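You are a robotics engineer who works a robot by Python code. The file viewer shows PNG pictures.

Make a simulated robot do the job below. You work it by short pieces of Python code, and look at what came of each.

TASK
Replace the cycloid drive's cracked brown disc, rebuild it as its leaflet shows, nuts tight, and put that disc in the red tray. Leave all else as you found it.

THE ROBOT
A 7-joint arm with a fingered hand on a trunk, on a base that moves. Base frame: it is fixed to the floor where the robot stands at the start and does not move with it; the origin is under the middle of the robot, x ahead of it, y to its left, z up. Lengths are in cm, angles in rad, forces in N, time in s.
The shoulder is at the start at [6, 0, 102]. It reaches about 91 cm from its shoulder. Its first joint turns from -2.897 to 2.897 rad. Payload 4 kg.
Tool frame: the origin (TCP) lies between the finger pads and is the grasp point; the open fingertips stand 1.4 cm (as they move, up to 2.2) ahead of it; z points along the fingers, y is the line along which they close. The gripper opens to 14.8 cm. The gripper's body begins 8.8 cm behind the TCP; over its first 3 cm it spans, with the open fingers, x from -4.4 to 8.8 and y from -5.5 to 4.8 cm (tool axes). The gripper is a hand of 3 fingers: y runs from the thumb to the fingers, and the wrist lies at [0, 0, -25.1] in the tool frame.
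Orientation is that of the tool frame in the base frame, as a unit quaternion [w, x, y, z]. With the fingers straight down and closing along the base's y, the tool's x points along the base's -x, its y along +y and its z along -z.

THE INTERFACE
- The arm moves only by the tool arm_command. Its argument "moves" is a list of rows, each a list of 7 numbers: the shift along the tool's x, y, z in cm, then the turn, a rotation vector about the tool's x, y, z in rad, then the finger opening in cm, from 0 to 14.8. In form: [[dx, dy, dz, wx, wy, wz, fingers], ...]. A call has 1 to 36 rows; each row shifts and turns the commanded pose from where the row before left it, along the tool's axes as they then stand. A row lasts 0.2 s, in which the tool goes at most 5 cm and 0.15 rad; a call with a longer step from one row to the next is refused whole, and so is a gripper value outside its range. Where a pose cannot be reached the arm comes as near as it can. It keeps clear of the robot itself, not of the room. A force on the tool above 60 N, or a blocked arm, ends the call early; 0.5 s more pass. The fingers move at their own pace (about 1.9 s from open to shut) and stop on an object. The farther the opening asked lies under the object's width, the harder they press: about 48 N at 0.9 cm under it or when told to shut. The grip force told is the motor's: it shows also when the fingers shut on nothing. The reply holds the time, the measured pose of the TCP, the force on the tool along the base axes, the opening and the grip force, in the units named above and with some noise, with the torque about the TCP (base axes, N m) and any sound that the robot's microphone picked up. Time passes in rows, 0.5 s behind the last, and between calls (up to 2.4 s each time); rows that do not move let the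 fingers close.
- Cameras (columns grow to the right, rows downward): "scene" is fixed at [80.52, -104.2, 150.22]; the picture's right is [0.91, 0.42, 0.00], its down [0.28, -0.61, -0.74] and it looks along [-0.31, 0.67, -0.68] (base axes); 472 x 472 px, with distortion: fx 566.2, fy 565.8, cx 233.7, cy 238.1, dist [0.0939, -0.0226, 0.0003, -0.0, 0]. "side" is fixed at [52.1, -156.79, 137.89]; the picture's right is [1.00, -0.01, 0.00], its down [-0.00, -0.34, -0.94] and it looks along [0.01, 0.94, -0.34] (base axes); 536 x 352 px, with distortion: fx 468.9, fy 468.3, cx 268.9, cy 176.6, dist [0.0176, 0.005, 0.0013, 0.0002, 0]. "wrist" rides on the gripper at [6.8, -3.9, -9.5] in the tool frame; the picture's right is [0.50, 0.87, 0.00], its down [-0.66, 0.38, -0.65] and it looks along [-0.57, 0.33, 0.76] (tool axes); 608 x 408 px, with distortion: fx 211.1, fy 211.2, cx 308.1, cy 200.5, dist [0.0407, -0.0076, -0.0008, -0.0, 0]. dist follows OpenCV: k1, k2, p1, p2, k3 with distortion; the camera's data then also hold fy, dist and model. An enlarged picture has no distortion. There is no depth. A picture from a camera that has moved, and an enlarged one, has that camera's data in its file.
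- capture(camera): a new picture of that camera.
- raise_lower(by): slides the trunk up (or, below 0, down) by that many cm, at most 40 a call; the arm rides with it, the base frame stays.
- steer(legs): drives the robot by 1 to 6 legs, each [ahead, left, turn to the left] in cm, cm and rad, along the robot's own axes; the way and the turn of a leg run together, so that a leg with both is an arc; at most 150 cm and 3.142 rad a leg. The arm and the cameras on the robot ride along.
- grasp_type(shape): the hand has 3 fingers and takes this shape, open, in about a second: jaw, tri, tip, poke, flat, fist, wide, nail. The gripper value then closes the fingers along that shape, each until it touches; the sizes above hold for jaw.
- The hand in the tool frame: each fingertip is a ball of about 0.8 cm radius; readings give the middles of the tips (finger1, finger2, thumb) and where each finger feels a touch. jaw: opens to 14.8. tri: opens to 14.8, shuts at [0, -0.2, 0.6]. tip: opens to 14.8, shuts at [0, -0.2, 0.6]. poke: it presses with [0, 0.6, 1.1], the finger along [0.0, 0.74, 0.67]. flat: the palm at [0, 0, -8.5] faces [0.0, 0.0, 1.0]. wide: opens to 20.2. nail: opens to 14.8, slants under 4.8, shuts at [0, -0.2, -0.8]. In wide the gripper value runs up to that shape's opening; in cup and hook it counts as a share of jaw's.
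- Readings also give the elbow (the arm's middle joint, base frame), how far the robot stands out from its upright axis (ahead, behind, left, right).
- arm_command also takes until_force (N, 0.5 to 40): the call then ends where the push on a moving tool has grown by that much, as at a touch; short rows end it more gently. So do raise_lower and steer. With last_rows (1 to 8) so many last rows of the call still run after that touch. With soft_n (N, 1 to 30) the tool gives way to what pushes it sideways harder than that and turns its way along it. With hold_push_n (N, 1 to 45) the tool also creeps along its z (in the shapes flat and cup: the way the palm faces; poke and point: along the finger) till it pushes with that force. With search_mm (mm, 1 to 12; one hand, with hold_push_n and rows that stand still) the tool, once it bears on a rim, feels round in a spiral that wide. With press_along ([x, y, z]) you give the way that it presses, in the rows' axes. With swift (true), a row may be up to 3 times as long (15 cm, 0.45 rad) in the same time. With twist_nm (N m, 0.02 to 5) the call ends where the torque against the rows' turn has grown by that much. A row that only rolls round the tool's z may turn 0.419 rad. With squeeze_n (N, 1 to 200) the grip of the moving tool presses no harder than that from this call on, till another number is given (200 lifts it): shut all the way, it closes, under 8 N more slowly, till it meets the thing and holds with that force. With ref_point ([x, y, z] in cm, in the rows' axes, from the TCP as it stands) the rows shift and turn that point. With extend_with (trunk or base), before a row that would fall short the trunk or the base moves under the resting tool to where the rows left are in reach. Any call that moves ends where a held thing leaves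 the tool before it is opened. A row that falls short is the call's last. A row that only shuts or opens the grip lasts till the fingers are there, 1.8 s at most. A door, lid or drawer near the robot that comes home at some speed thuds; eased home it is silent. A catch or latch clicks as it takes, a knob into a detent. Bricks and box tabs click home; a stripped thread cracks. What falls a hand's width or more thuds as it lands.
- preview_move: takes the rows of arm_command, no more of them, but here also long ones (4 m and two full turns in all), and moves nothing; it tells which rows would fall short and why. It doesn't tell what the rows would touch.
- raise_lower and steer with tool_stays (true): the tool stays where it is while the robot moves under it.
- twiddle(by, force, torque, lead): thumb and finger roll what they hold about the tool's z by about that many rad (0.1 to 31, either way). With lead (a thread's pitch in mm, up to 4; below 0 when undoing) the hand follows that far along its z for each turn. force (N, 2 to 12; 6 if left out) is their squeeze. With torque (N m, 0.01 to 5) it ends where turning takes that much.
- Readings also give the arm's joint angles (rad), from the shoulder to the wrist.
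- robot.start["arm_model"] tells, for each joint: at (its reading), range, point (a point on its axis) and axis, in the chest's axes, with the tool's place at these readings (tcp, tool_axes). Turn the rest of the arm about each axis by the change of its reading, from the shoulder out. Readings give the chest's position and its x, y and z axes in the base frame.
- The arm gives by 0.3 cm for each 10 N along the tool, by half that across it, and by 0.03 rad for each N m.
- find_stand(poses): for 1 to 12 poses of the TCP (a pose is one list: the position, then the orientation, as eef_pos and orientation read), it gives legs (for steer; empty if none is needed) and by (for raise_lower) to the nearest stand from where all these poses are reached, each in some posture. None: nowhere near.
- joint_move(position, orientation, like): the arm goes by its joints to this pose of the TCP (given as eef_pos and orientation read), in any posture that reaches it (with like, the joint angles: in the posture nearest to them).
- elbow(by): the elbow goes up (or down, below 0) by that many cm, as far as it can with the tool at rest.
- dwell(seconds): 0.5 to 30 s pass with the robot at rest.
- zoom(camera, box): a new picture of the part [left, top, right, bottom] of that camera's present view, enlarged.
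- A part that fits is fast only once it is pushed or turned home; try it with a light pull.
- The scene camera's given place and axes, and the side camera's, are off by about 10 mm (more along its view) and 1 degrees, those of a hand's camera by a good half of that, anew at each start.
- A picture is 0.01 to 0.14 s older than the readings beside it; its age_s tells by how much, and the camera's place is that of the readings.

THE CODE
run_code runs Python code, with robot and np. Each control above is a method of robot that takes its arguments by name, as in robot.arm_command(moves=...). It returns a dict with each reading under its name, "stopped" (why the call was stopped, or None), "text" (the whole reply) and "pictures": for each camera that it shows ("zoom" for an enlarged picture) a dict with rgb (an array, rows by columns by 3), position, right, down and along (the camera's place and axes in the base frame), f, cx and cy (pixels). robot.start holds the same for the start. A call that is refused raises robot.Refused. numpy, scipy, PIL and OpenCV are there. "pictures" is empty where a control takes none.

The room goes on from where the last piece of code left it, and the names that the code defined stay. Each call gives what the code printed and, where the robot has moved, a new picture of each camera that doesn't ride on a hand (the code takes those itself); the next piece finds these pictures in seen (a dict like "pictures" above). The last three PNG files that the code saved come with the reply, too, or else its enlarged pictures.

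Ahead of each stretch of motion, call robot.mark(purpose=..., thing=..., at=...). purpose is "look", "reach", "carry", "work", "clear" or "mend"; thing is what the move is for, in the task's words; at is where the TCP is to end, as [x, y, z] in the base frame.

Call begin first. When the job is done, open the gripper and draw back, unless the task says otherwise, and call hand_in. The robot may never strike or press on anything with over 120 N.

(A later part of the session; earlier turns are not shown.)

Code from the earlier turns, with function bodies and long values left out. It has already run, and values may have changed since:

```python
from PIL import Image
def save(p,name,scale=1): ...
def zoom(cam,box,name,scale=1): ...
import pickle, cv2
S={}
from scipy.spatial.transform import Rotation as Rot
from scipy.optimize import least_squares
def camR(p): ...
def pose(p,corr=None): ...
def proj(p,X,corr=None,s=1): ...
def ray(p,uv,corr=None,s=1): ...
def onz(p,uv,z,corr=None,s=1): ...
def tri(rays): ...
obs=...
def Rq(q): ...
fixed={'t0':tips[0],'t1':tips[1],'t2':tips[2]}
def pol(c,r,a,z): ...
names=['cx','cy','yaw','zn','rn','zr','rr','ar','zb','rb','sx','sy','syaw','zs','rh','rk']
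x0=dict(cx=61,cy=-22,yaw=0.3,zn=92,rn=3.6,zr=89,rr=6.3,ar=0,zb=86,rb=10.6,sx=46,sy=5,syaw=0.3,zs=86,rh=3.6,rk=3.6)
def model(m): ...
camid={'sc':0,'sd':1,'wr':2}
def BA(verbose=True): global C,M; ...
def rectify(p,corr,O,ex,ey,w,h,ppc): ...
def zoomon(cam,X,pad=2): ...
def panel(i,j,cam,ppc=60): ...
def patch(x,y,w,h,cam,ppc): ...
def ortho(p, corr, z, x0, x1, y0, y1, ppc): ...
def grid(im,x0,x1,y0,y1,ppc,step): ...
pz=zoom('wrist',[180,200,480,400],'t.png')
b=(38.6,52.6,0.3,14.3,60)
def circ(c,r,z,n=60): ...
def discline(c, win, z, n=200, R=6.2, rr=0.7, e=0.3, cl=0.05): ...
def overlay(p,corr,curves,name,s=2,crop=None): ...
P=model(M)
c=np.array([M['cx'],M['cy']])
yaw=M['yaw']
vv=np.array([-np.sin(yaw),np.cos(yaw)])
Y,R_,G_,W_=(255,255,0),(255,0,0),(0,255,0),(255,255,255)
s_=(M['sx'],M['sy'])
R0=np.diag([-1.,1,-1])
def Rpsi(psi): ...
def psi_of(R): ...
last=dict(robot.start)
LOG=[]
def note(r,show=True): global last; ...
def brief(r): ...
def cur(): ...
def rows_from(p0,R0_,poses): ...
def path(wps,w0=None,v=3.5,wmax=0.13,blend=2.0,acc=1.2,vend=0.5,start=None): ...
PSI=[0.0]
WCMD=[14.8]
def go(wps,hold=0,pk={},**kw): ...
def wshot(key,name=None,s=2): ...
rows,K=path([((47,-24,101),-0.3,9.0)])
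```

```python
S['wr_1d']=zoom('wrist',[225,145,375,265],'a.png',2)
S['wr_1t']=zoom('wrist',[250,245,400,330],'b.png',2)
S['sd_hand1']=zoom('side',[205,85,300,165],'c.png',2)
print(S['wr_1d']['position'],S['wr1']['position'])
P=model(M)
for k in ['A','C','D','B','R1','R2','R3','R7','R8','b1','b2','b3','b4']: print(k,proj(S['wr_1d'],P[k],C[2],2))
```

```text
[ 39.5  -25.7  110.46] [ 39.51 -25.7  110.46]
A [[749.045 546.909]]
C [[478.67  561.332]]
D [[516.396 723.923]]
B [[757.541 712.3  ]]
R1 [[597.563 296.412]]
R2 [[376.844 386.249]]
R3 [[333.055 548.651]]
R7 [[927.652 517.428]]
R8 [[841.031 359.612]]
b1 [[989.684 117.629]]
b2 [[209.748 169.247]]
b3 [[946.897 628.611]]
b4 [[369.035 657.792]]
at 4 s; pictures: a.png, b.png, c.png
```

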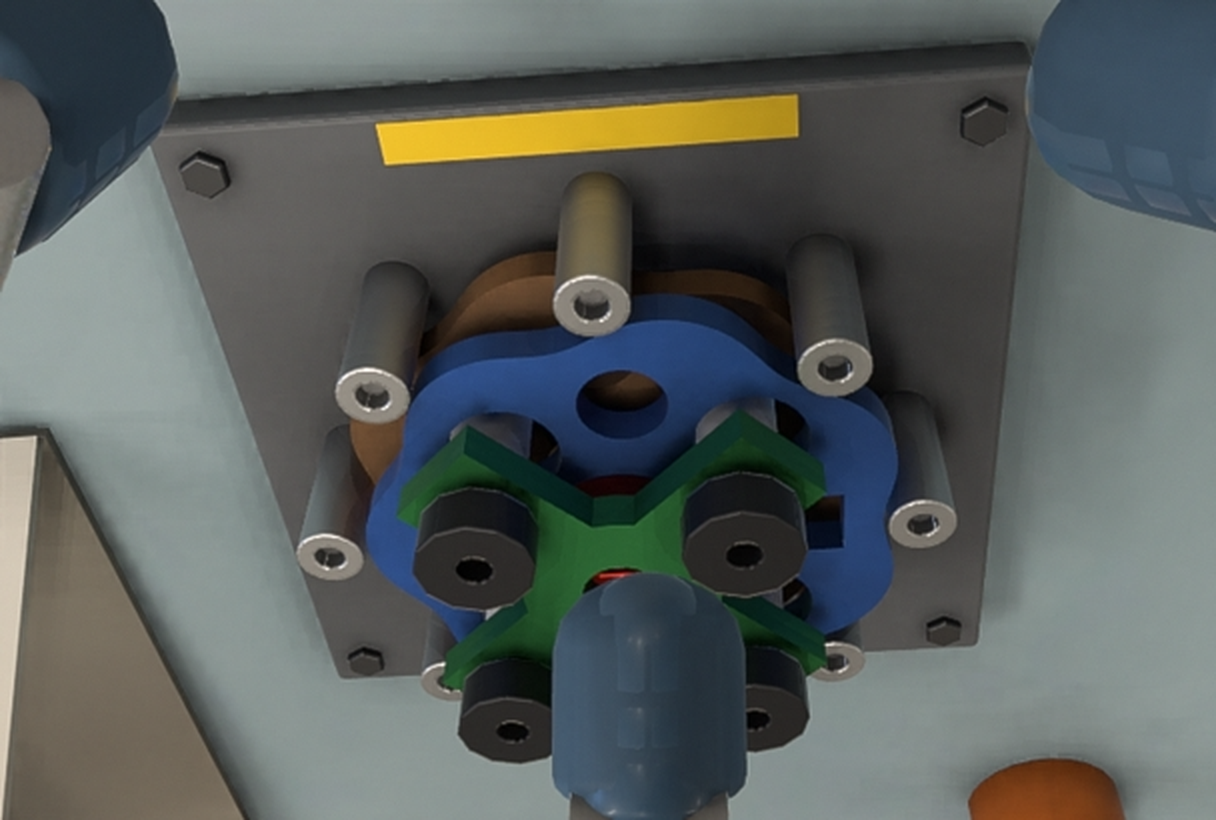

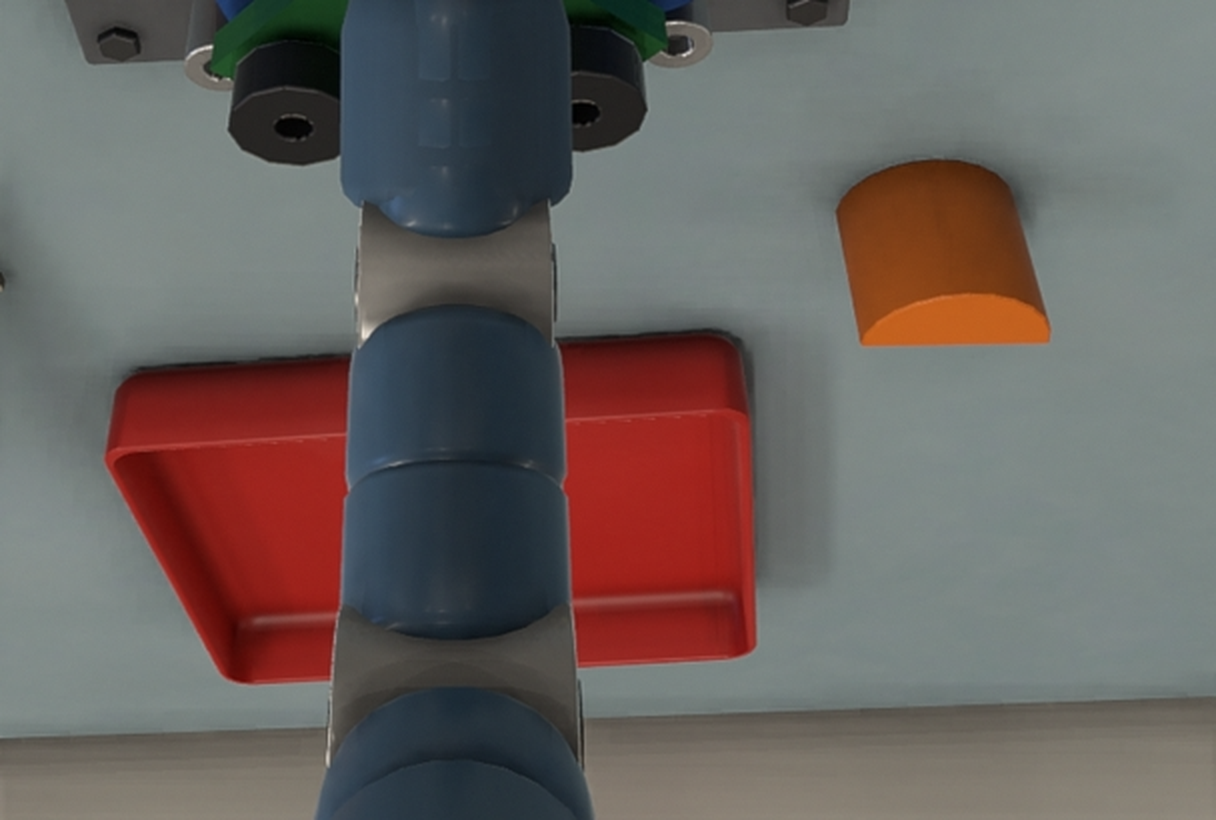

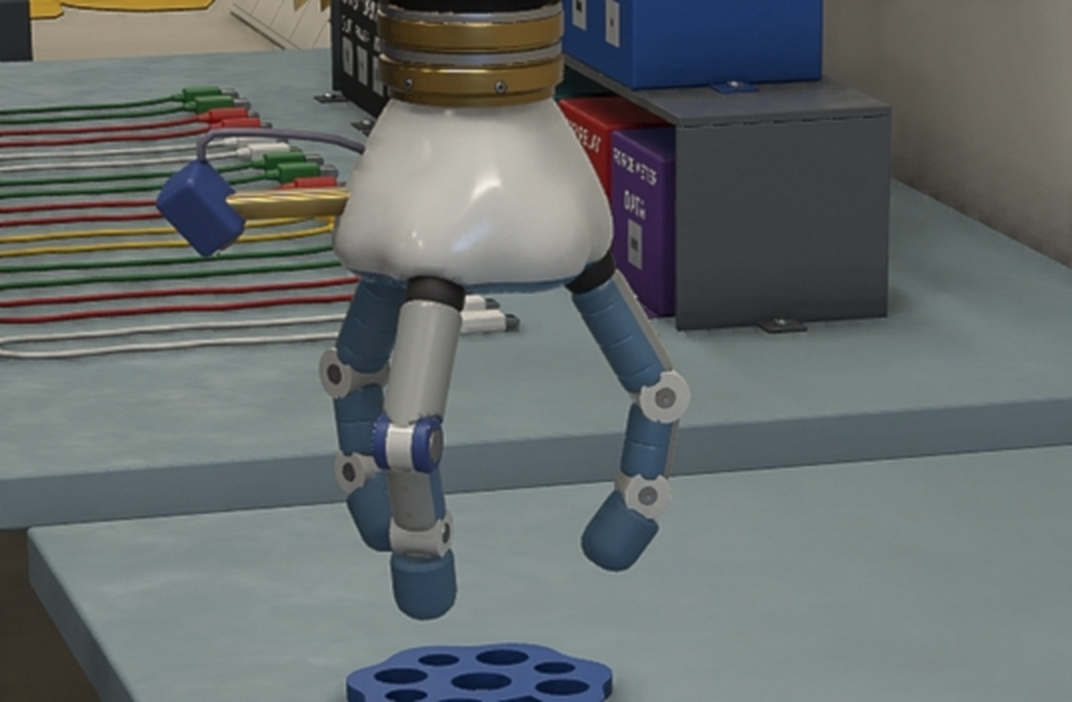

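```python
note(robot.dwell(seconds=0.5))
obs['wr_1d']=dict(A=(744,554),C=(474,569),D=(513,731),B=(755,719),R1=(592,305),R2=(372,395),R3=(329,557),R7=(923,524),R8=(835,367),b1=(984,122),b2=(204,175),b3=(943,632),b4=(365,662))
BA()
```

```text
clock: 4.3
eef_pos: [46.95, -23.91, 101.08]
orientation: [-0.001, 0.146, 0.989, 0.0]
force: [0.3, 0.0, -0.2]
mean force: [-0.05, 0.13, 0.07]
torque: [0.02, 0.0, -0.01]
width: 8.98
gripper_force: 0.0
shape: tip
fingertips: [[4.51, 2.69, 0.64], [-4.61, 2.63, 0.6], [0.05, -5.3, 0.53]]
joint angles: [-1.805, -0.696, -1.848, 1.501, -0.67, 1.449, -1.302]
elbow: [14.75, -20.94, 127.06]
trunk travel left (down, up): [-45.5, 13.5]
robot x, y, heading: [-0.08, -0.14, -0.004]
stands out: [54.9, 28.5, 31.0, 32.0]
chest position: [-0.03, 0.01, 102.06]
chest axes: [[1.0, 0.0, 0.0], [0.0, 1.0, 0.0], [0.0, 0.0, 1.0]]
{'cx': (np.float64(61.06), np.float64(0.114)), 'cy': (np.float64(-21.568), np.float64(0.233)), 'yaw': (np.float64(0.297), np.float64(0.002)), 'zn': (np.float64(92.456), np.float64(0.157)), 'rn': (np.float64(3.493), np.float64(0.016)), 'zr': (np.float64(89.626), np.float64(0.164)), 'rr': (np.float64(6.192), np.float64(0.022)), 'ar': (np.float64(-0.002), np.float64(0.002)), 'zb': (np.float64(86.483), np.float64(0.171)), 'rb': (np.float64(10.562), np.float64(0.038)), 'sx': (np.float64(45.876), np.float64(0.145)), 'sy': (np.float64(7.244), np.float64(0.315)), 'syaw': (np.float64(0.556), np.float64(0.003)), 'zs': (np.float64(85.855), np.float64(0.173)), 'rh': (np.float64(3.486), np.float64(0.015)), 'rk': (np.float64(3.561), np.float64(0.015))}
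[[-0.23   0.521  0.757 -0.002  0.001 -0.011]
 [-0.18   0.236 -0.036  0.01   0.005 -0.003]
 [ 0.015 -0.348  0.074 -0.001 -0.002  0.008]]
rms 0.6007953268330836
sc_drive [[-0.4, -0.4], [0.1, -0.1], [0.2, 0.2], [0.7, -0.0], [-0.3, -0.0], [-0.4, -0.4], [-0.8, 0.4], [0.5, -0.3], [1.1, -0.0], [-4.5, -1.4], [0.4, -0.1], [2.7, 1.2], [-0.7, 1.1], [-0.2, 0.5], [1.3, 0.2]]
sd_drive [[-0.0, 0.5], [0.3, 0.1], [0.1, 0.5], [0.4, 0.0], [0.1, -0.4], [-0.6, -0.6], [-0.3, -0.8], [-0.4, -0.4], [0.2, 1.1], [0.1, -0.6], [0.1, 0.4], [-0.1, 0.1]]
wr_drive [[0.3, 0.9], [0.4, 0.3], [-0.2, 0.0], [-0.9, 0.0], [-1.1, 0.3], [2.1, 0.6], [-0.4, 0.3], [-0.3, -0.0], [0.3, -0.3]]
sc_spare [[0.2, -1.3], [0.4, 0.0], [0.3, 0.5], [-0.2, -1.2], [-1.2, -0.8], [0.8, -0.9], [-0.1, 0.9], [-1.4, 0.4], [1.5, 1.8]]
sd_both [[-0.6, 0.1], [-0.9, -0.3], [-0.0, -0.6], [0.3, 0.5], [-0.1, -0.2], [0.4, -0.7], [-0.2, 0.2], [-0.4, 0.2], [1.5, 0.7]]
wr_spare [[1.0, 0.4], [1.1, 0.5], [0.7, 0.3], [0.6, -0.9], [0.8, 0.2], [0.8, 0.6], [-2.1, 0.1], [1.0, -1.5], [-4.2, -0.4]]
sc_hand0 [[-3.1, 1.3], [-5.6, 0.9], [8.9, -5.1]]
sd_hand0 [[4.3, 3.7], [-4.8, 2.6]]
wr_1d [[0.1, 0.4], [-0.6, 0.0], [-0.9, -0.6], [-1.6, -0.4], [-0.1, -0.5], [-0.2, -0.9], [0.0, -1.7], [0.2, -0.5], [0.8, -0.1], [0.8, 1.7], [0.2, 1.1], [0.8, 0.3], [1.0, -0.1]]
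at 4 s; pictures: scene, side
```

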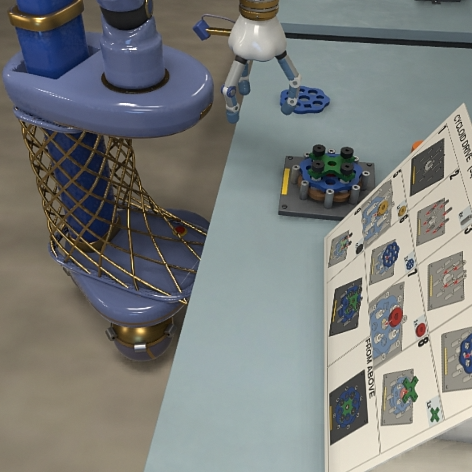

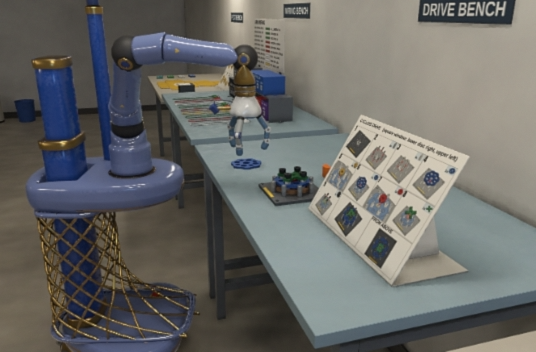

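```python
def go(wps,hold=0,pk={},step_w=True,**kw):
    rows,K=path(wps,**pk)
    if step_w:
        for r_ in rows: r_[6]=float(K[4])
    rows+= [[0,0,0,0,0,0,float(K[4])]]*hold
    assert len(rows)<=36,len(rows)
    r=robot.arm_command(moves=rows,**kw); PSI[0]=K[3]; WCMD[0]=K[4]; return brief(r)
P=model(M); A=P['A']; print(A)
go([((A[0],A[1],95.5),-1.3,3.3)])
wshot('wr2','a.png')
```

```text
[ 57.975 -19.929  92.456]
t 6.7 pos [57.89, -19.92, 95.33] psi -1.304 tilt [-0.006 -0.001] F [0.5, 0.3, 0.5] T [-0.03, 0.03, 0.01] w 3.36 gf 0.0 q7 -0.241 stopped None
    {'fingertips': [[2.11, 1.22, 0.61], [-2.1, 1.29, 0.61], [-0.01, -2.44, 0.59]], "joints allow a turn about the tool's z of": [3.316, -2.967]}
at 7 s; pictures: scene, side, a.png
```

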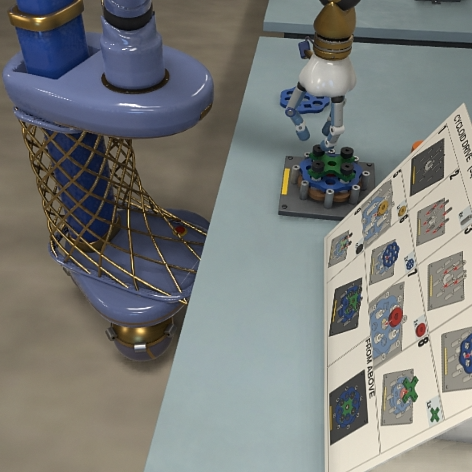

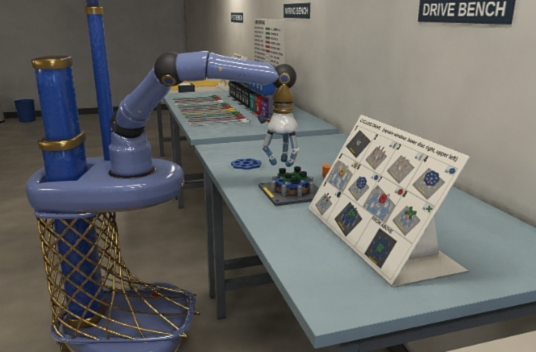

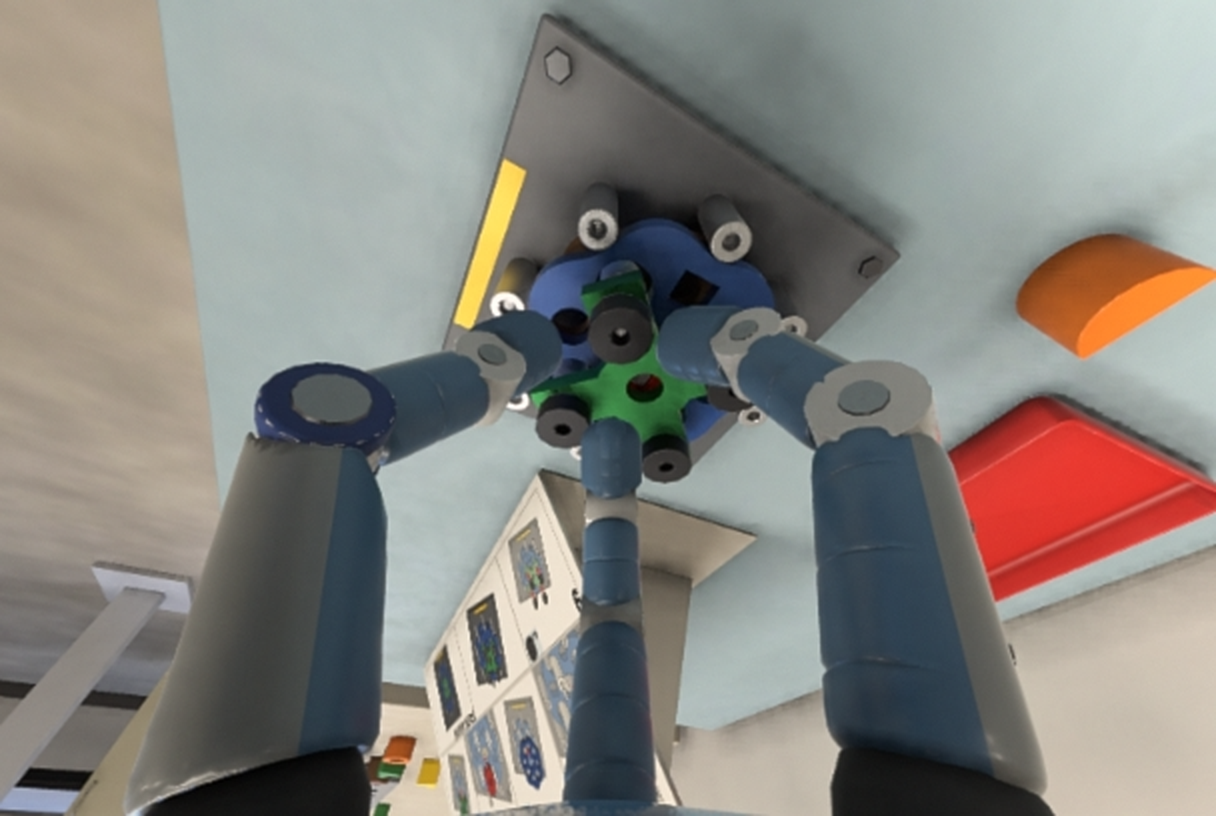

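```python
S['wr_2d']=zoom('wrist',[230,85,450,250],'a.png',2)
S['sc_hand2']=zoom('scene',[275,100,375,200],'b.png',2)
S['sd_hand2']=zoom('side',[245,130,335,190],'c.png',2)
print(S['wr_2d']['position'],S['wr2']['position'])
for k in ['A','C','D','B','R1','R2','R3','R5','R6','R7','R8','b1','b3']: print(k,proj(S['wr_2d'],P[k],C[2],2), proj(S['wr2'],P[k],C[2],2))
tp=np.array(last['eef_pos'])+np.array(last['fingertips'])@Rq(last['orientation']).T
print(proj(S['sc_hand2'],tp,C[0],2),proj(S['sd_hand2'],tp,C[1],2),proj(S['wr_2d'],tp,C[2],2))
```

```text
[ 52.63 -14.42 105.02] [ 52.63 -14.42 105.02]
A [[445.679 424.162]] [[613.739 342.517]]
C [[306.236 651.486]] [[558.108 433.258]]
D [[564.197 743.273]] [[661.039 469.915]]
B [[736.587 553.688]] [[730.028 394.192]]
R1 [[168.36  351.073]] [[502.641 312.962]]
R2 [[188.879 574.935]] [[511.117 402.693]]
R3 [[360.405 705.718]] [[579.724 454.898]]
R5 [[781.693 615.958]] [[748.182 419.104]]
R6 [[865.612 408.114]] [[782.306 335.657]]
R7 [[719.411 189.912]] [[723.718 247.858]]
R8 [[389.644 158.955]] [[591.235 235.653]]
b1 [[ 293.222 -228.757]] [[551.525  74.753]]
b3 [[1063.425  252.849]] [[863.95  272.045]]
[[498.451 293.023]
 [490.032 415.389]
 [295.821 331.587]] [[464.062 344.595]
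 [516.144 390.777]
 [355.033 377.181]] [[626.139 435.177]
 [448.076 665.828]
 [249.507 440.495]]
at 7 s; pictures: a.png, b.png, c.png
```

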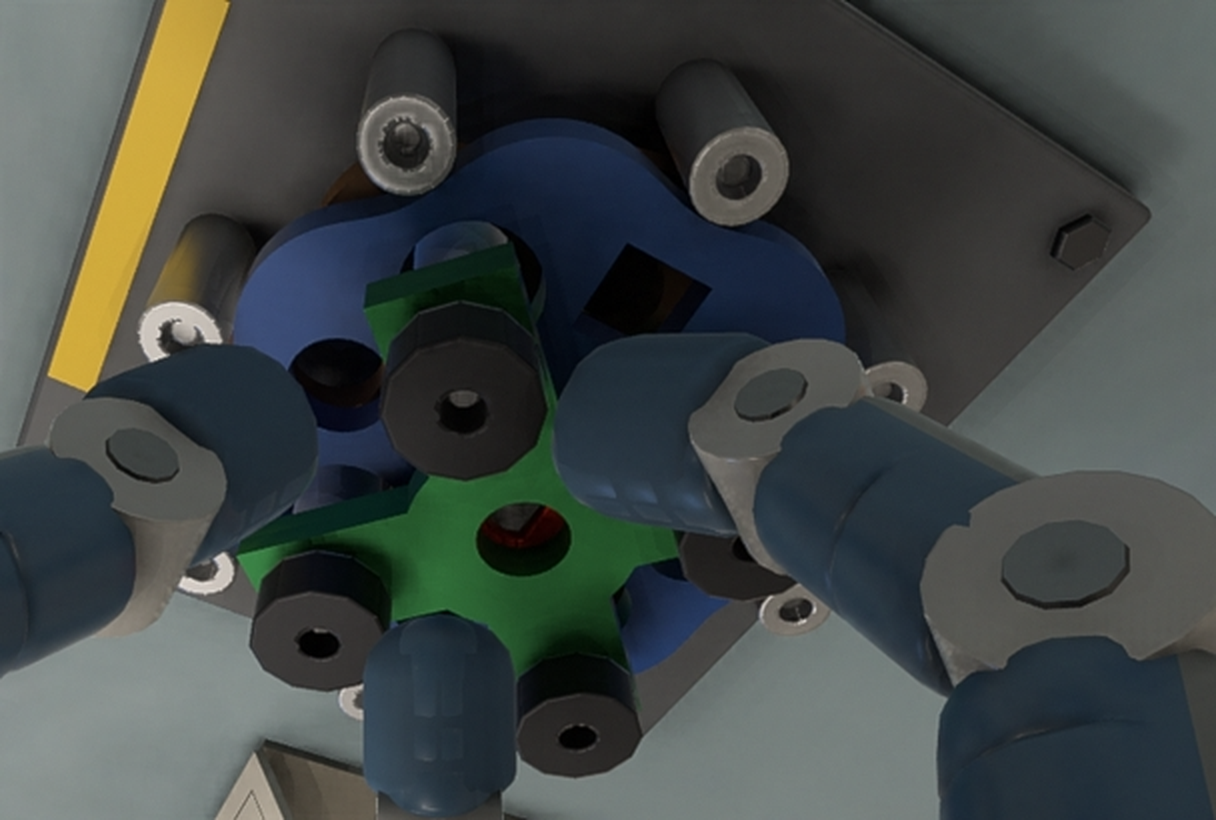

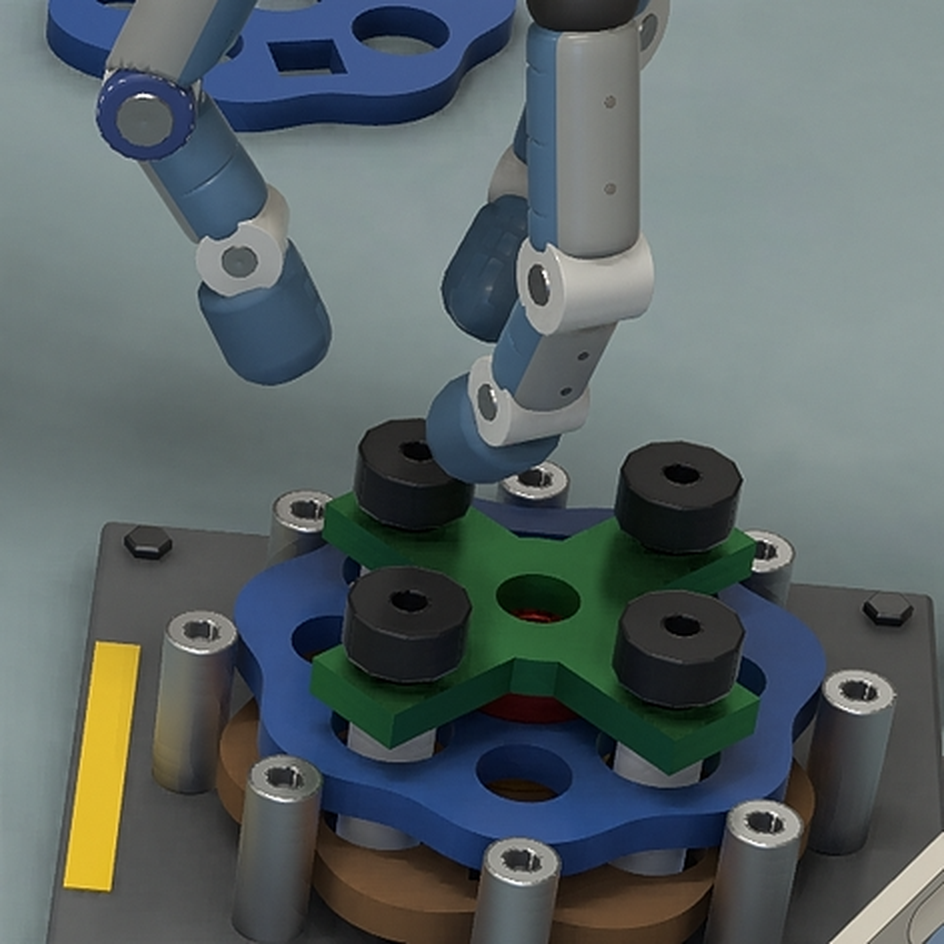

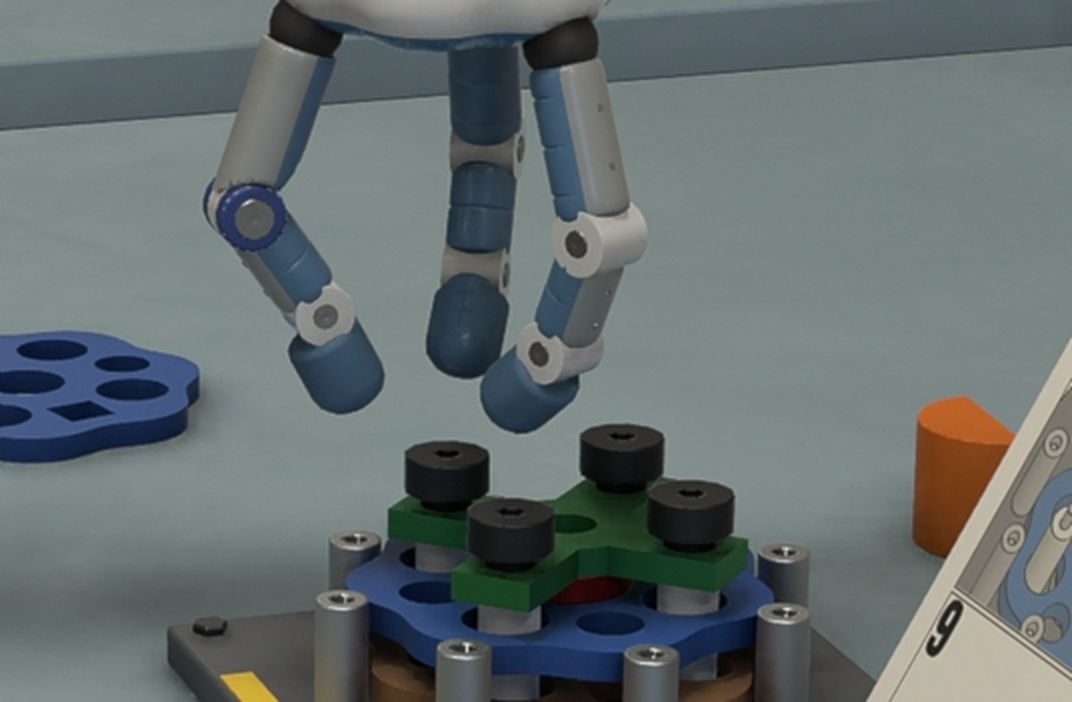

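```python
obs['wr_2d']=dict(A=(463,411),C=(318,644),D=(577,737),R1=(180,335),R5=(795,609),R7=(739,176),R8=(406,144),b3=(1081,242),R2=(202,568),R6=(890,395))
obs['wr2']=dict(b1=(557,66))
fixed.update(u0=tp[0],u1=tp[1],u2=tp[2])
obs['sc_hand2']=dict(u0=(492,292),u1=(482,425),u2=(283,335))
obs['sd_hand2']=dict(u0=(465,341),u1=(517,396),u2=(346,378))
obs['wr_2hand']=dict(u1=(440,672),u0=(622,440),u2=(250,442)); S['wr_2hand']=S['wr_2d']
def view_id(k): return tuple(np.round(S[k]['position'],1))
def BA(verbose=True,show=None):
    global M,C,VC
    vs=[]; vid={}
    for k in obs:
        if k.startswith('wr') and 'hand' not in k:
            for i,v in enumerate(vs):
                if np.linalg.norm(v-S[k]['position'])<0.05: vid[k]=i;break
            else: vid[k]=len(vs); vs.append(S[k]['position'])
    n=len(names)
    def unpack(x): return dict(zip(names,x[:n])),x[n:n+18].reshape(3,6),x[n+18:].reshape(-1,6)
    def cc(k,c,v): return c[camid[k[:2]]]+(v[vid[k]] if k in vid else 0)
    def res(x):
        m,c,v=unpack(x); P=model(m); out=[]
        for k,o in obs.items():
            ks=list(o); u=proj(S[k],np.array([P[a] for a in ks]),cc(k,c,v),2)
            sg=6 if 'hand' in k else 1.3
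            out.append(((u-np.array([o[a] for a in ks]))/sg).ravel())
        out.append((c/np.array([[.7,.7,1,.012,.012,.012]]*2+[[.35,.35,.5,.007,.007,.007]])).ravel())
        out.append((v/np.array([.03,.03,.03,.001,.001,.001])).ravel())
        out.append([(m['rn']-3.5)/.01,(m['rr']-6.2)/.01,(m['rb']-10.607)/.02,m['ar']/.001,(m['rh']-3.5)/.01,(m['zr']-m['zs']-3.8)/0.03])
        return np.concatenate(out)
    r=least_squares(res,np.r_[[x0[n_] for n_ in names],np.zeros(18+6*len(vs))],loss='soft_l1',f_scale=2)
    M,C,VC=unpack(r.x); sd=np.sqrt(np.diag(np.linalg.inv(r.jac.T@r.jac)))
    if verbose:
        print(' '.join('%s=%.3f(%.3f)'%(k,M[k],s) for k,s in zip(names,sd))); print(C); print(sd[n+12:n+18]); print(VC); print('rms',np.sqrt(np.mean(r.fun**2)))
        P=model(M)
        for k,o in obs.items():
            if show and k not in show: continue
            ks=list(o); u=proj(S[k],np.array([P[a] for a in ks]),cc(k,C,VC),2); print(k,np.round(u-np.array([o[a] for a in ks]),1).tolist())
BA(); P=model(M); print(P['A'])
```

```text
cx=61.160(0.039) cy=-21.309(0.044) yaw=0.300(0.002) zn=92.359(0.048) rn=3.504(0.007) zr=89.516(0.049) rr=6.207(0.007) ar=-0.000(0.001) zb=86.362(0.051) rb=10.593(0.013) sx=45.844(0.078) sy=7.529(0.080) syaw=0.561(0.003) zs=85.719(0.054) rh=3.499(0.007) rk=3.581(0.013)
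[[ 0.132  0.448  0.49  -0.003 -0.001 -0.014]
 [ 0.272  0.168 -0.277  0.009  0.002 -0.004]
 [ 0.027 -0.352  0.185 -0.001  0.001  0.005]]
[0.043 0.042 0.055 0.001 0.002 0.002]
[[-0.01   0.006 -0.009 -0.    -0.001 -0.   ]
 [ 0.066  0.019 -0.001 -0.     0.002  0.001]
 [-0.037  0.001  0.016  0.    -0.001 -0.   ]]
rms 0.8050347764892273
sc_drive [[-0.4, -0.4], [-0.1, -0.0], [0.3, 0.3], [0.4, 0.2], [0.0, 0.1], [0.1, -0.2], [-0.7, 0.4], [0.1, -0.4], [0.3, -0.1], [-5.3, -1.4], [-0.1, -0.0], [2.6, 1.4], [-0.4, 0.9], [0.1, 0.3], [0.6, 0.2]]
sd_drive [[-0.0, 0.4], [0.3, 0.0], [0.1, 0.5], [0.3, 0.0], [0.1, -0.4], [-0.3, -0.5], [0.0, -0.7], [-0.2, -0.4], [0.0, 1.1], [-0.3, -0.6], [0.2, 0.3], [-0.0, 0.3]]
wr_drive [[0.2, 1.0], [0.2, 0.3], [-0.3, -0.0], [-1.0, -0.0], [-1.1, 0.2], [2.2, 0.4], [-0.3, 0.1], [-0.2, -0.5], [0.6, -0.3]]
sc_spare [[0.2, -1.2], [0.3, 0.0], [0.1, 0.4], [-0.2, -1.1], [-1.0, -0.6], [0.5, -0.8], [-0.3, 0.6], [-1.1, 0.4], [1.7, 2.3]]
sd_both [[-0.6, 0.1], [-0.9, -0.2], [-0.1, -0.7], [0.4, 0.5], [-0.0, -0.1], [0.3, -0.6], [-0.4, 0.2], [-0.3, 0.1], [1.8, 0.8]]
wr_spare [[0.6, 0.4], [0.9, 0.6], [0.4, 0.3], [0.1, -0.9], [0.4, 0.2], [0.7, 0.3], [-1.7, 0.1], [0.5, -1.3], [-5.2, -0.4]]
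sc_hand0 [[-3.7, 0.1], [-8.7, 0.6], [6.6, -6.6]]
sd_hand0 [[4.1, 2.3], [-6.6, 1.7]]
wr_1d [[0.9, 0.8], [-0.1, 0.5], [-0.8, -0.1], [-1.3, -0.1], [0.2, -0.2], [-0.1, -0.5], [-0.0, -1.2], [0.2, -0.8], [1.0, -0.1], [1.3, 1.7], [-0.1, 0.9], [0.1, -0.0], [0.1, -0.1]]
wr_2d [[-0.0, 0.3], [0.9, -1.0], [1.2, -0.5], [0.3, 4.4], [1.3, -0.6], [-0.5, -0.9], [-0.5, -0.4], [0.8, 0.0], [-2.8, -1.2], [-6.5, 2.3]]
wr2 [[0.9, -0.1]]
sc_hand2 [[-1.4, 2.9], [-0.8, -7.8], [5.0, -2.0]]
sd_hand2 [[-3.5, 3.2], [-4.0, -5.6], [6.3, -1.3]]
wr_2hand [[3.5, -5.4], [1.7, -5.5], [-6.6, -3.3]]
[ 58.06  -19.674  92.359]
at 7 s; pictures: none, as the robot has not moved
```

```python
A=P['A']
robot.mark(purpose='reach',thing='first nut',at=[A[0],A[1],92.55])
go([((A[0],A[1],94.2),-1.3,3.3),((A[0],A[1],92.55),-1.3,3.3)],until_force=4,pk=dict(v=1.0,blend=0.6))
S['wr_3d']=zoom('wrist',[230,125,400,275],'a.png',2)
S['sd_3']=zoom('side',[245,140,335,200],'b.png',2)
```

```text
t 8.3 pos [58.19, -19.84, 92.61] psi -1.304 tilt [0.004 0.002] F [0.1, 0.2, 0.3] T [-0.03, 0.0, -0.04] w 3.36 gf 0.1 q7 -0.218 stopped None
    {'fingertips': [[2.11, 1.22, 0.61], [-2.1, 1.29, 0.61], [-0.01, -2.44, 0.59]], "joints allow a turn about the tool's z of": [3.316, -2.967]}
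at 8 s; pictures: scene, side, a.png, b.png
```

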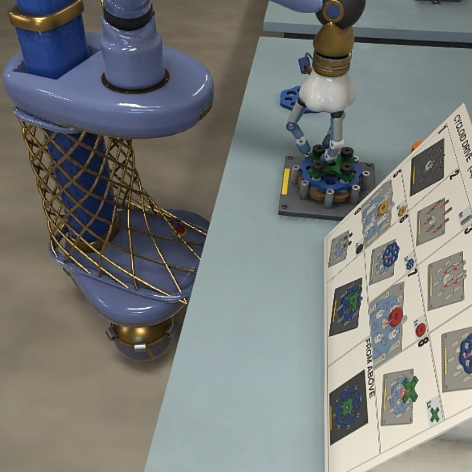

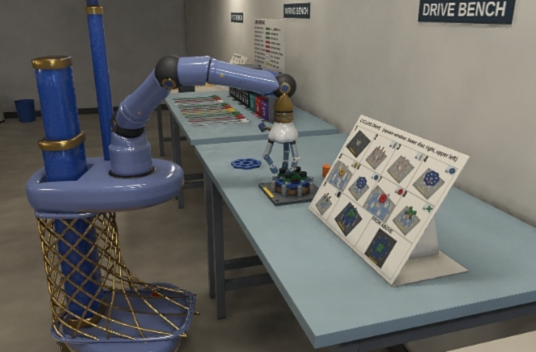

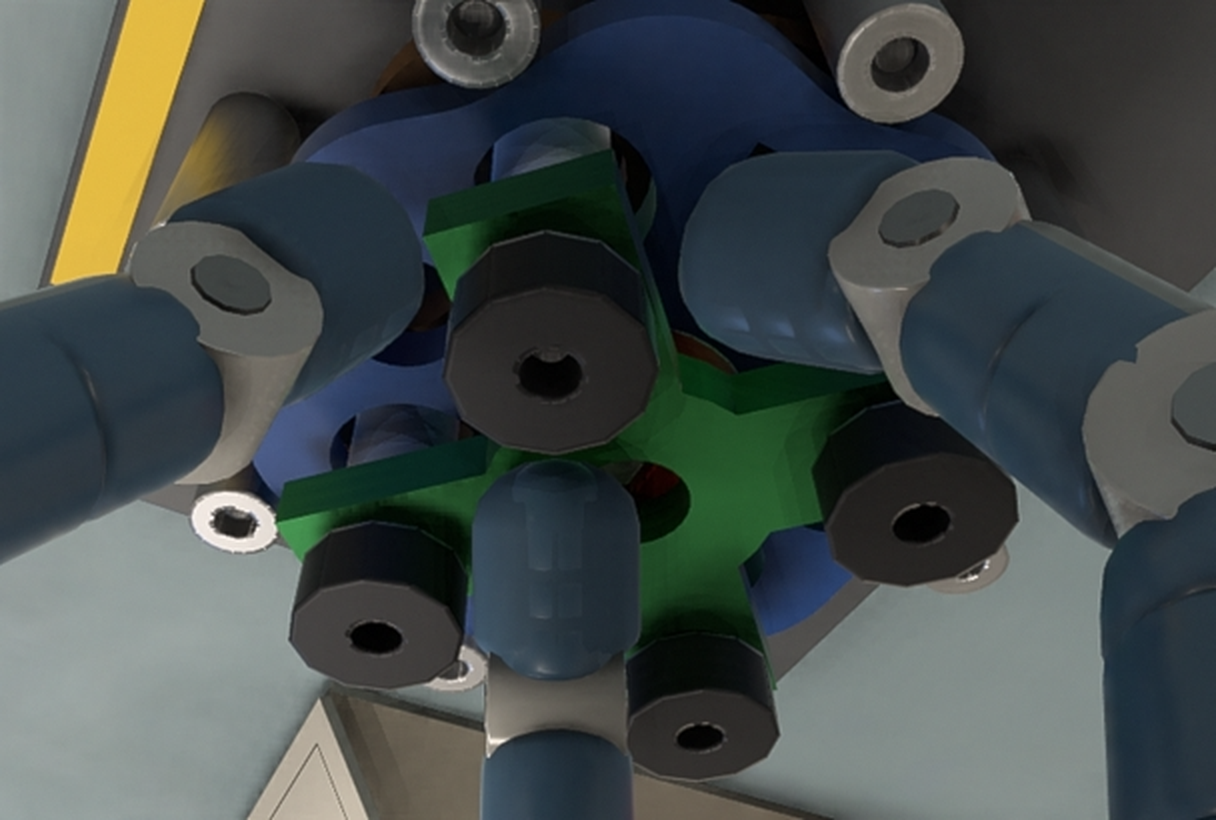

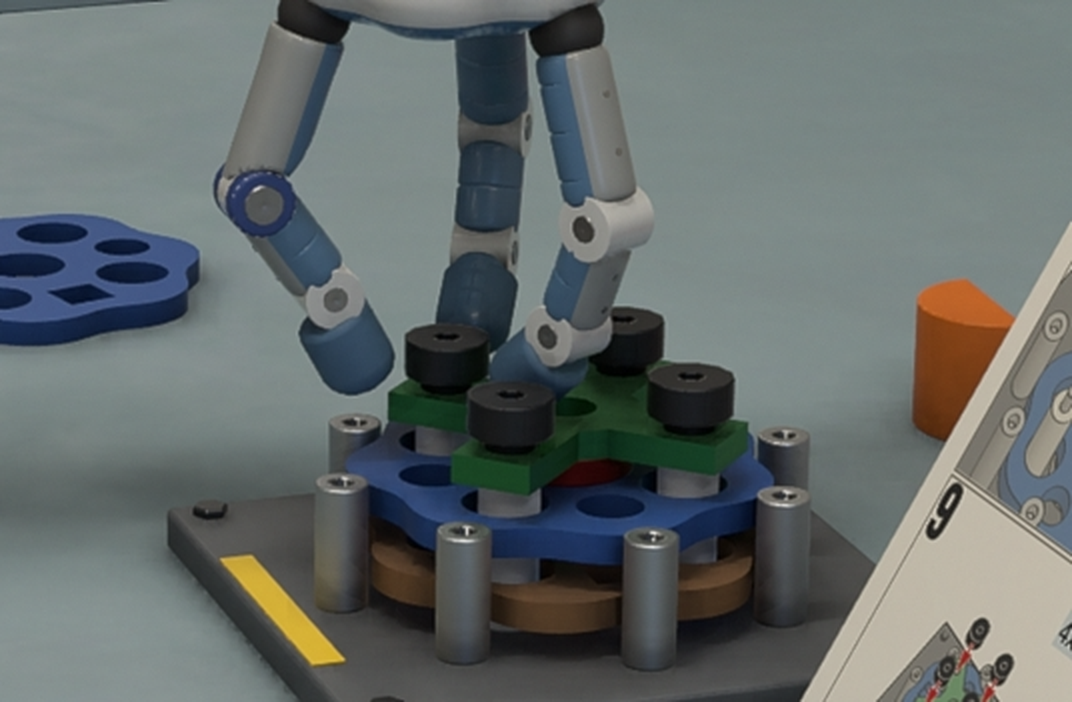

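```python
obs['wr_3d']=dict(A=(549,373),C=(376,637),D=(699,737),B=(921,523),R2=(234,521),R7=(899,63))
BA(show=['wr_3d','wr_2d']); P=model(M); print(P['A'],last['eef_pos'])
for k in ['wr_drive','wr_1d','wr_2d','wr_3d']: print(k,S[k]['position'])
for l in LOG: print(l['clock'],l['eef_pos'],l['orientation'],l['joint angles'],l['chest position'])
for k,l in [('wr_drive',LOG[0]),('wr_1d',LOG[1]),('wr_2d',LOG[3]),('wr_3d',LOG[4])]:
    R=Rq(l['orientation']); print(R.T@(S[k]['position']-l['eef_pos']), Rot.from_matrix(R.T@camR(S[k])).as_rotvec())
```

```text
cx=61.118(0.038) cy=-21.289(0.042) yaw=0.300(0.002) zn=92.345(0.048) rn=3.503(0.006) zr=89.499(0.049) rr=6.206(0.007) ar=-0.000(0.001) zb=86.346(0.050) rb=10.594(0.013) sx=45.798(0.077) sy=7.547(0.079) syaw=0.560(0.003) zs=85.702(0.054) rh=3.498(0.007) rk=3.580(0.013)
[[ 0.124  0.438  0.542 -0.003 -0.001 -0.014]
 [ 0.269  0.164 -0.226  0.009  0.002 -0.004]
 [ 0.071 -0.337  0.156 -0.     0.001  0.005]]
[0.043 0.042 0.052 0.001 0.001 0.002]
[[-0.009  0.003 -0.009 -0.    -0.001 -0.   ]
 [ 0.057  0.003  0.004 -0.     0.002  0.001]
 [-0.087 -0.029  0.024  0.    -0.001 -0.   ]
 [ 0.052  0.073 -0.014 -0.001  0.     0.   ]]
rms 0.8241783401657273
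wr_2d [[-0.2, -0.1], [1.0, -1.2], [1.2, -0.6], [0.5, 4.3], [1.3, -0.6], [-0.9, -1.1], [-0.6, -0.4], [0.7, -0.0], [-2.6, -1.2], [-6.7, 2.1]]
wr_3d [[0.6, 0.2], [-0.9, -0.2], [0.1, -0.3], [0.1, 0.4], [-0.2, 0.6], [1.0, 0.4]]
[ 58.019 -19.656  92.345] [58.19, -19.84, 92.61]
wr_drive [ 16.22 -40.51 111.67]
wr_1d [ 39.5  -25.7  110.46]
wr_2d [ 52.63 -14.42 105.02]
wr_3d [ 52.68 -14.31 102.13]
0.9 [22.98, -36.78, 102.15] [0.001, 0.001, 1.0, 0.0] [-0.906, -0.709, -1.504, 1.759, -0.712, 1.47, -2.063] [-0.03, 0.0, 102.06]
3.6 [46.97, -23.9, 101.06] [-0.001, 0.146, 0.989, 0.0] [-1.806, -0.698, -1.85, 1.501, -0.67, 1.45, -1.3] [-0.02, 0.0, 102.06]
4.3 [46.95, -23.91, 101.08] [-0.001, 0.146, 0.989, 0.0] [-1.805, -0.696, -1.848, 1.501, -0.67, 1.449, -1.302] [-0.03, 0.01, 102.06]
6.7 [57.89, -19.92, 95.33] [-0.002, 0.607, 0.795, -0.002] [-2.272, -0.857, -2.161, 1.19, -0.688, 1.428, -0.241] [0.06, -0.01, 101.97]
8.3 [58.19, -19.84, 92.61] [0.001, 0.607, 0.795, 0.002] [-2.264, -0.885, -2.166, 1.241, -0.71, 1.36, -0.218] [0.05, -0.01, 101.97]
[ 6.733 -3.743 -9.533] [-0.644 -0.37   1.001]
[ 6.65  -3.884 -9.386] [-0.646 -0.373  1.001]
[ 6.699 -3.679 -9.664] [-0.646 -0.372  1.002]
[ 6.794 -3.817 -9.531] [-0.643 -0.371  1.   ]
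at 8 s; pictures: none, as the robot has not moved
```

```python
def nudge(d,w=None,n=1,rv=(0,0,0),**kw):
    R=Rq(last['orientation']); w=WCMD[0] if w is None else w
    row=[*map(float,R.T@np.array(d,float)/n),*map(float,R.T@np.array(rv,float)/n),float(w)]
    r=robot.arm_command(moves=[row]*n,**kw); WCMD[0]=w; PSI[0]+=rv[2]; return brief(r)
nudge((-0.15,0.16,-0.06))
robot.mark(purpose='work',thing='first nut',at=[58.02,-19.66,92.7])
r=note(robot.twiddle(by=-6.28,force=8,lead=-1.5))
S['wr_4d']=zoom('wrist',[230,125,400,275],'a.png',2)
S['sd_4']=zoom('side',[245,140,335,200],'b.png',2)
```

```text
t 9.0 pos [58.01, -19.63, 92.59] psi -1.304 tilt [0.004 0.002] F [0.2, -0.4, -0.3] T [-0.04, 0.01, 0.01] w 3.36 gf 0.1 q7 -0.213 stopped None
    {'fingertips': [[2.11, 1.22, 0.61], [-2.1, 1.29, 0.61], [-0.01, -2.44, 0.59]], "joints allow a turn about the tool's z of": [3.316, -2.967]}
clock: 43.5
eef_pos: [57.88, -19.68, 92.64]
orientation: [0.003, 0.608, 0.794, 0.0]
force: [-0.6, 0.2, 1.1]
mean force: [-0.42, -0.02, 0.15]
torque: [0.01, -0.04, 0.01]
width: 2.76
gripper_force: 0.1
shape: tip
fingertips: [[1.9, 1.04, 0.62], [-1.85, 1.04, 0.58], [0.07, -2.19, 0.56]]
joint angles: [-2.199, -0.962, -1.991, 1.258, -0.86, 1.422, -0.136]
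elbow: [25.34, -21.15, 120.26]
trunk travel left (down, up): [-45.5, 13.5]
robot x, y, heading: [-0.08, -0.14, -0.004]
stands out: [63.1, 28.5, 31.0, 28.9]
chest position: [0.05, -0.01, 101.97]
chest axes: [[1.0, 0.0, -0.0001], [0.0, 1.0, 0.0], [0.0001, 0.0, 1.0]]
fingers rolled: -6.283
strokes: 4
at 44 s; pictures: scene, side, a.png, b.png
```

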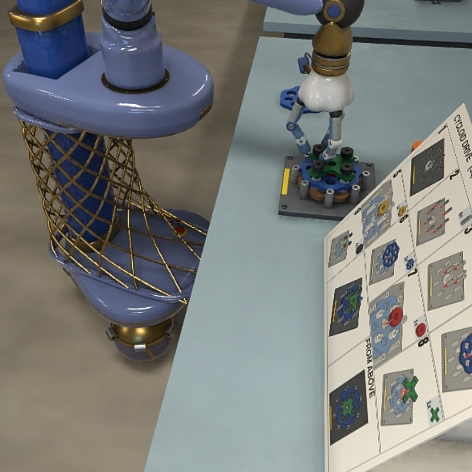

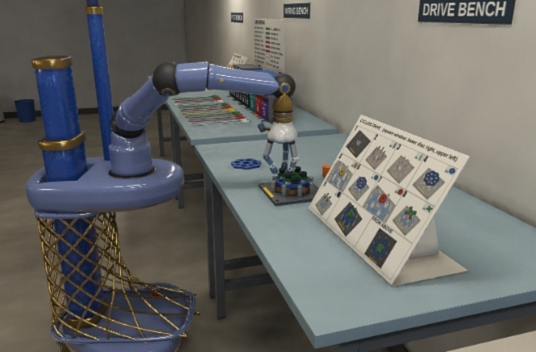

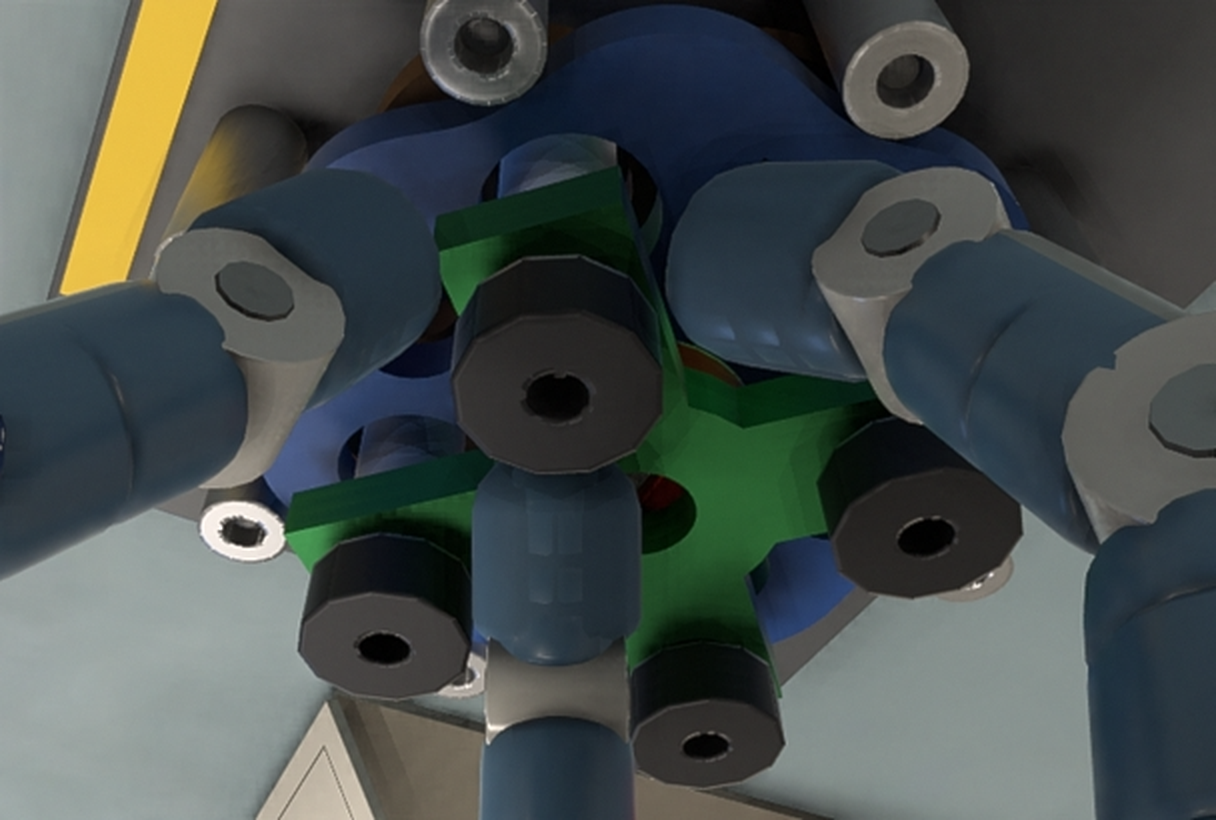

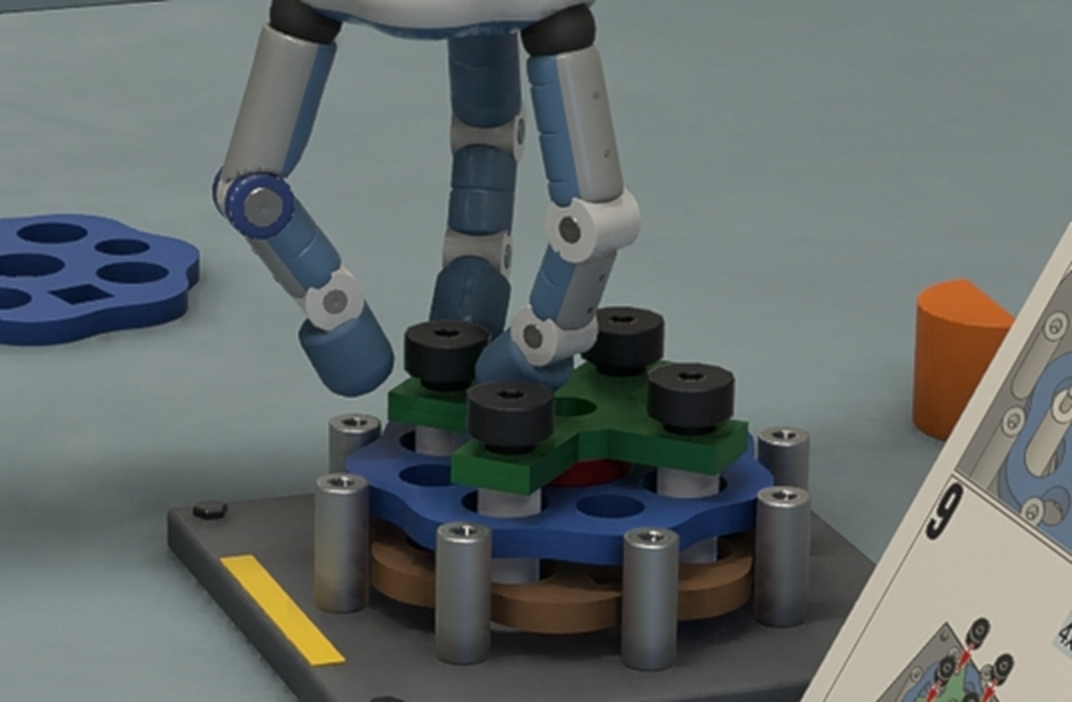

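```python
def shift_of(pa,pb,box,m=8):
    # box in 1x pixels of pa; sub-pixel shift of that patch in pb
    a=cv2.resize(cv2.cvtColor(pa['rgb'],cv2.COLOR_RGB2GRAY),None,fx=4,fy=4,interpolation=cv2.INTER_CUBIC); b=cv2.resize(cv2.cvtColor(pb['rgb'],cv2.COLOR_RGB2GRAY),None,fx=4,fy=4,interpolation=cv2.INTER_CUBIC)
    x0,y0,x1,y1=[int(4*v) for v in box]; m*=4
    R=cv2.matchTemplate(b[y0-m:y1+m,x0-m:x1+m],a[y0:y1,x0:x1],cv2.TM_CCOEFF_NORMED); _,mx,_,l=cv2.minMaxLoc(R)
    return (l[0]-m)/4,(l[1]-m)/4,mx
sh=shift_of(S['sd_3'],S['sd_4'],(208,164,240,180)); ppz=np.diff(proj(S['sd_3'],[P['A'],P['A']+[0,0,1]],C[1]),axis=0)[0]
print(sh,ppz,sh[1]/ppz[1])
r=note(robot.twiddle(by=-25,force=8,lead=-1.0))
S['wr_5d']=zoom('wrist',[230,125,400,275],'a.png',2)
S['sd_5']=zoom('side',[245,140,335,200],'b.png',2)
```

```text
(-0.25, -1.75, 0.9775702953338623) [  0.26  -18.023] 0.09709706554299079
clock: 105.7
eef_pos: [58.15, -19.62, 92.81]
orientation: [0.002, -0.614, 0.789, 0.002]
force: [0.0, 1.0, -0.1]
mean force: [-0.02, 0.16, -0.06]
torque: [0.05, 0.0, 0.0]
width: 2.64
gripper_force: 0.0
shape: tip
fingertips: [[1.9, 1.04, 0.62], [-1.85, 1.04, 0.58], [0.07, -2.19, 0.56]]
joint angles: [-2.143, -1.196, -1.62, 1.237, -1.192, 1.648, -2.648]
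elbow: [25.96, -24.28, 114.38]
trunk travel left (down, up): [-45.5, 13.5]
robot x, y, heading: [-0.08, -0.14, -0.004]
stands out: [64.6, 28.5, 31.0, 32.0]
chest position: [0.05, -0.01, 101.97]
chest axes: [[1.0, 0.0, -0.0001], [0.0, 1.0, 0.0], [0.0001, 0.0, 1.0]]
fingers rolled: -15.184
strokes: 6
at 106 s; pictures: scene, side, a.png, b.png
```

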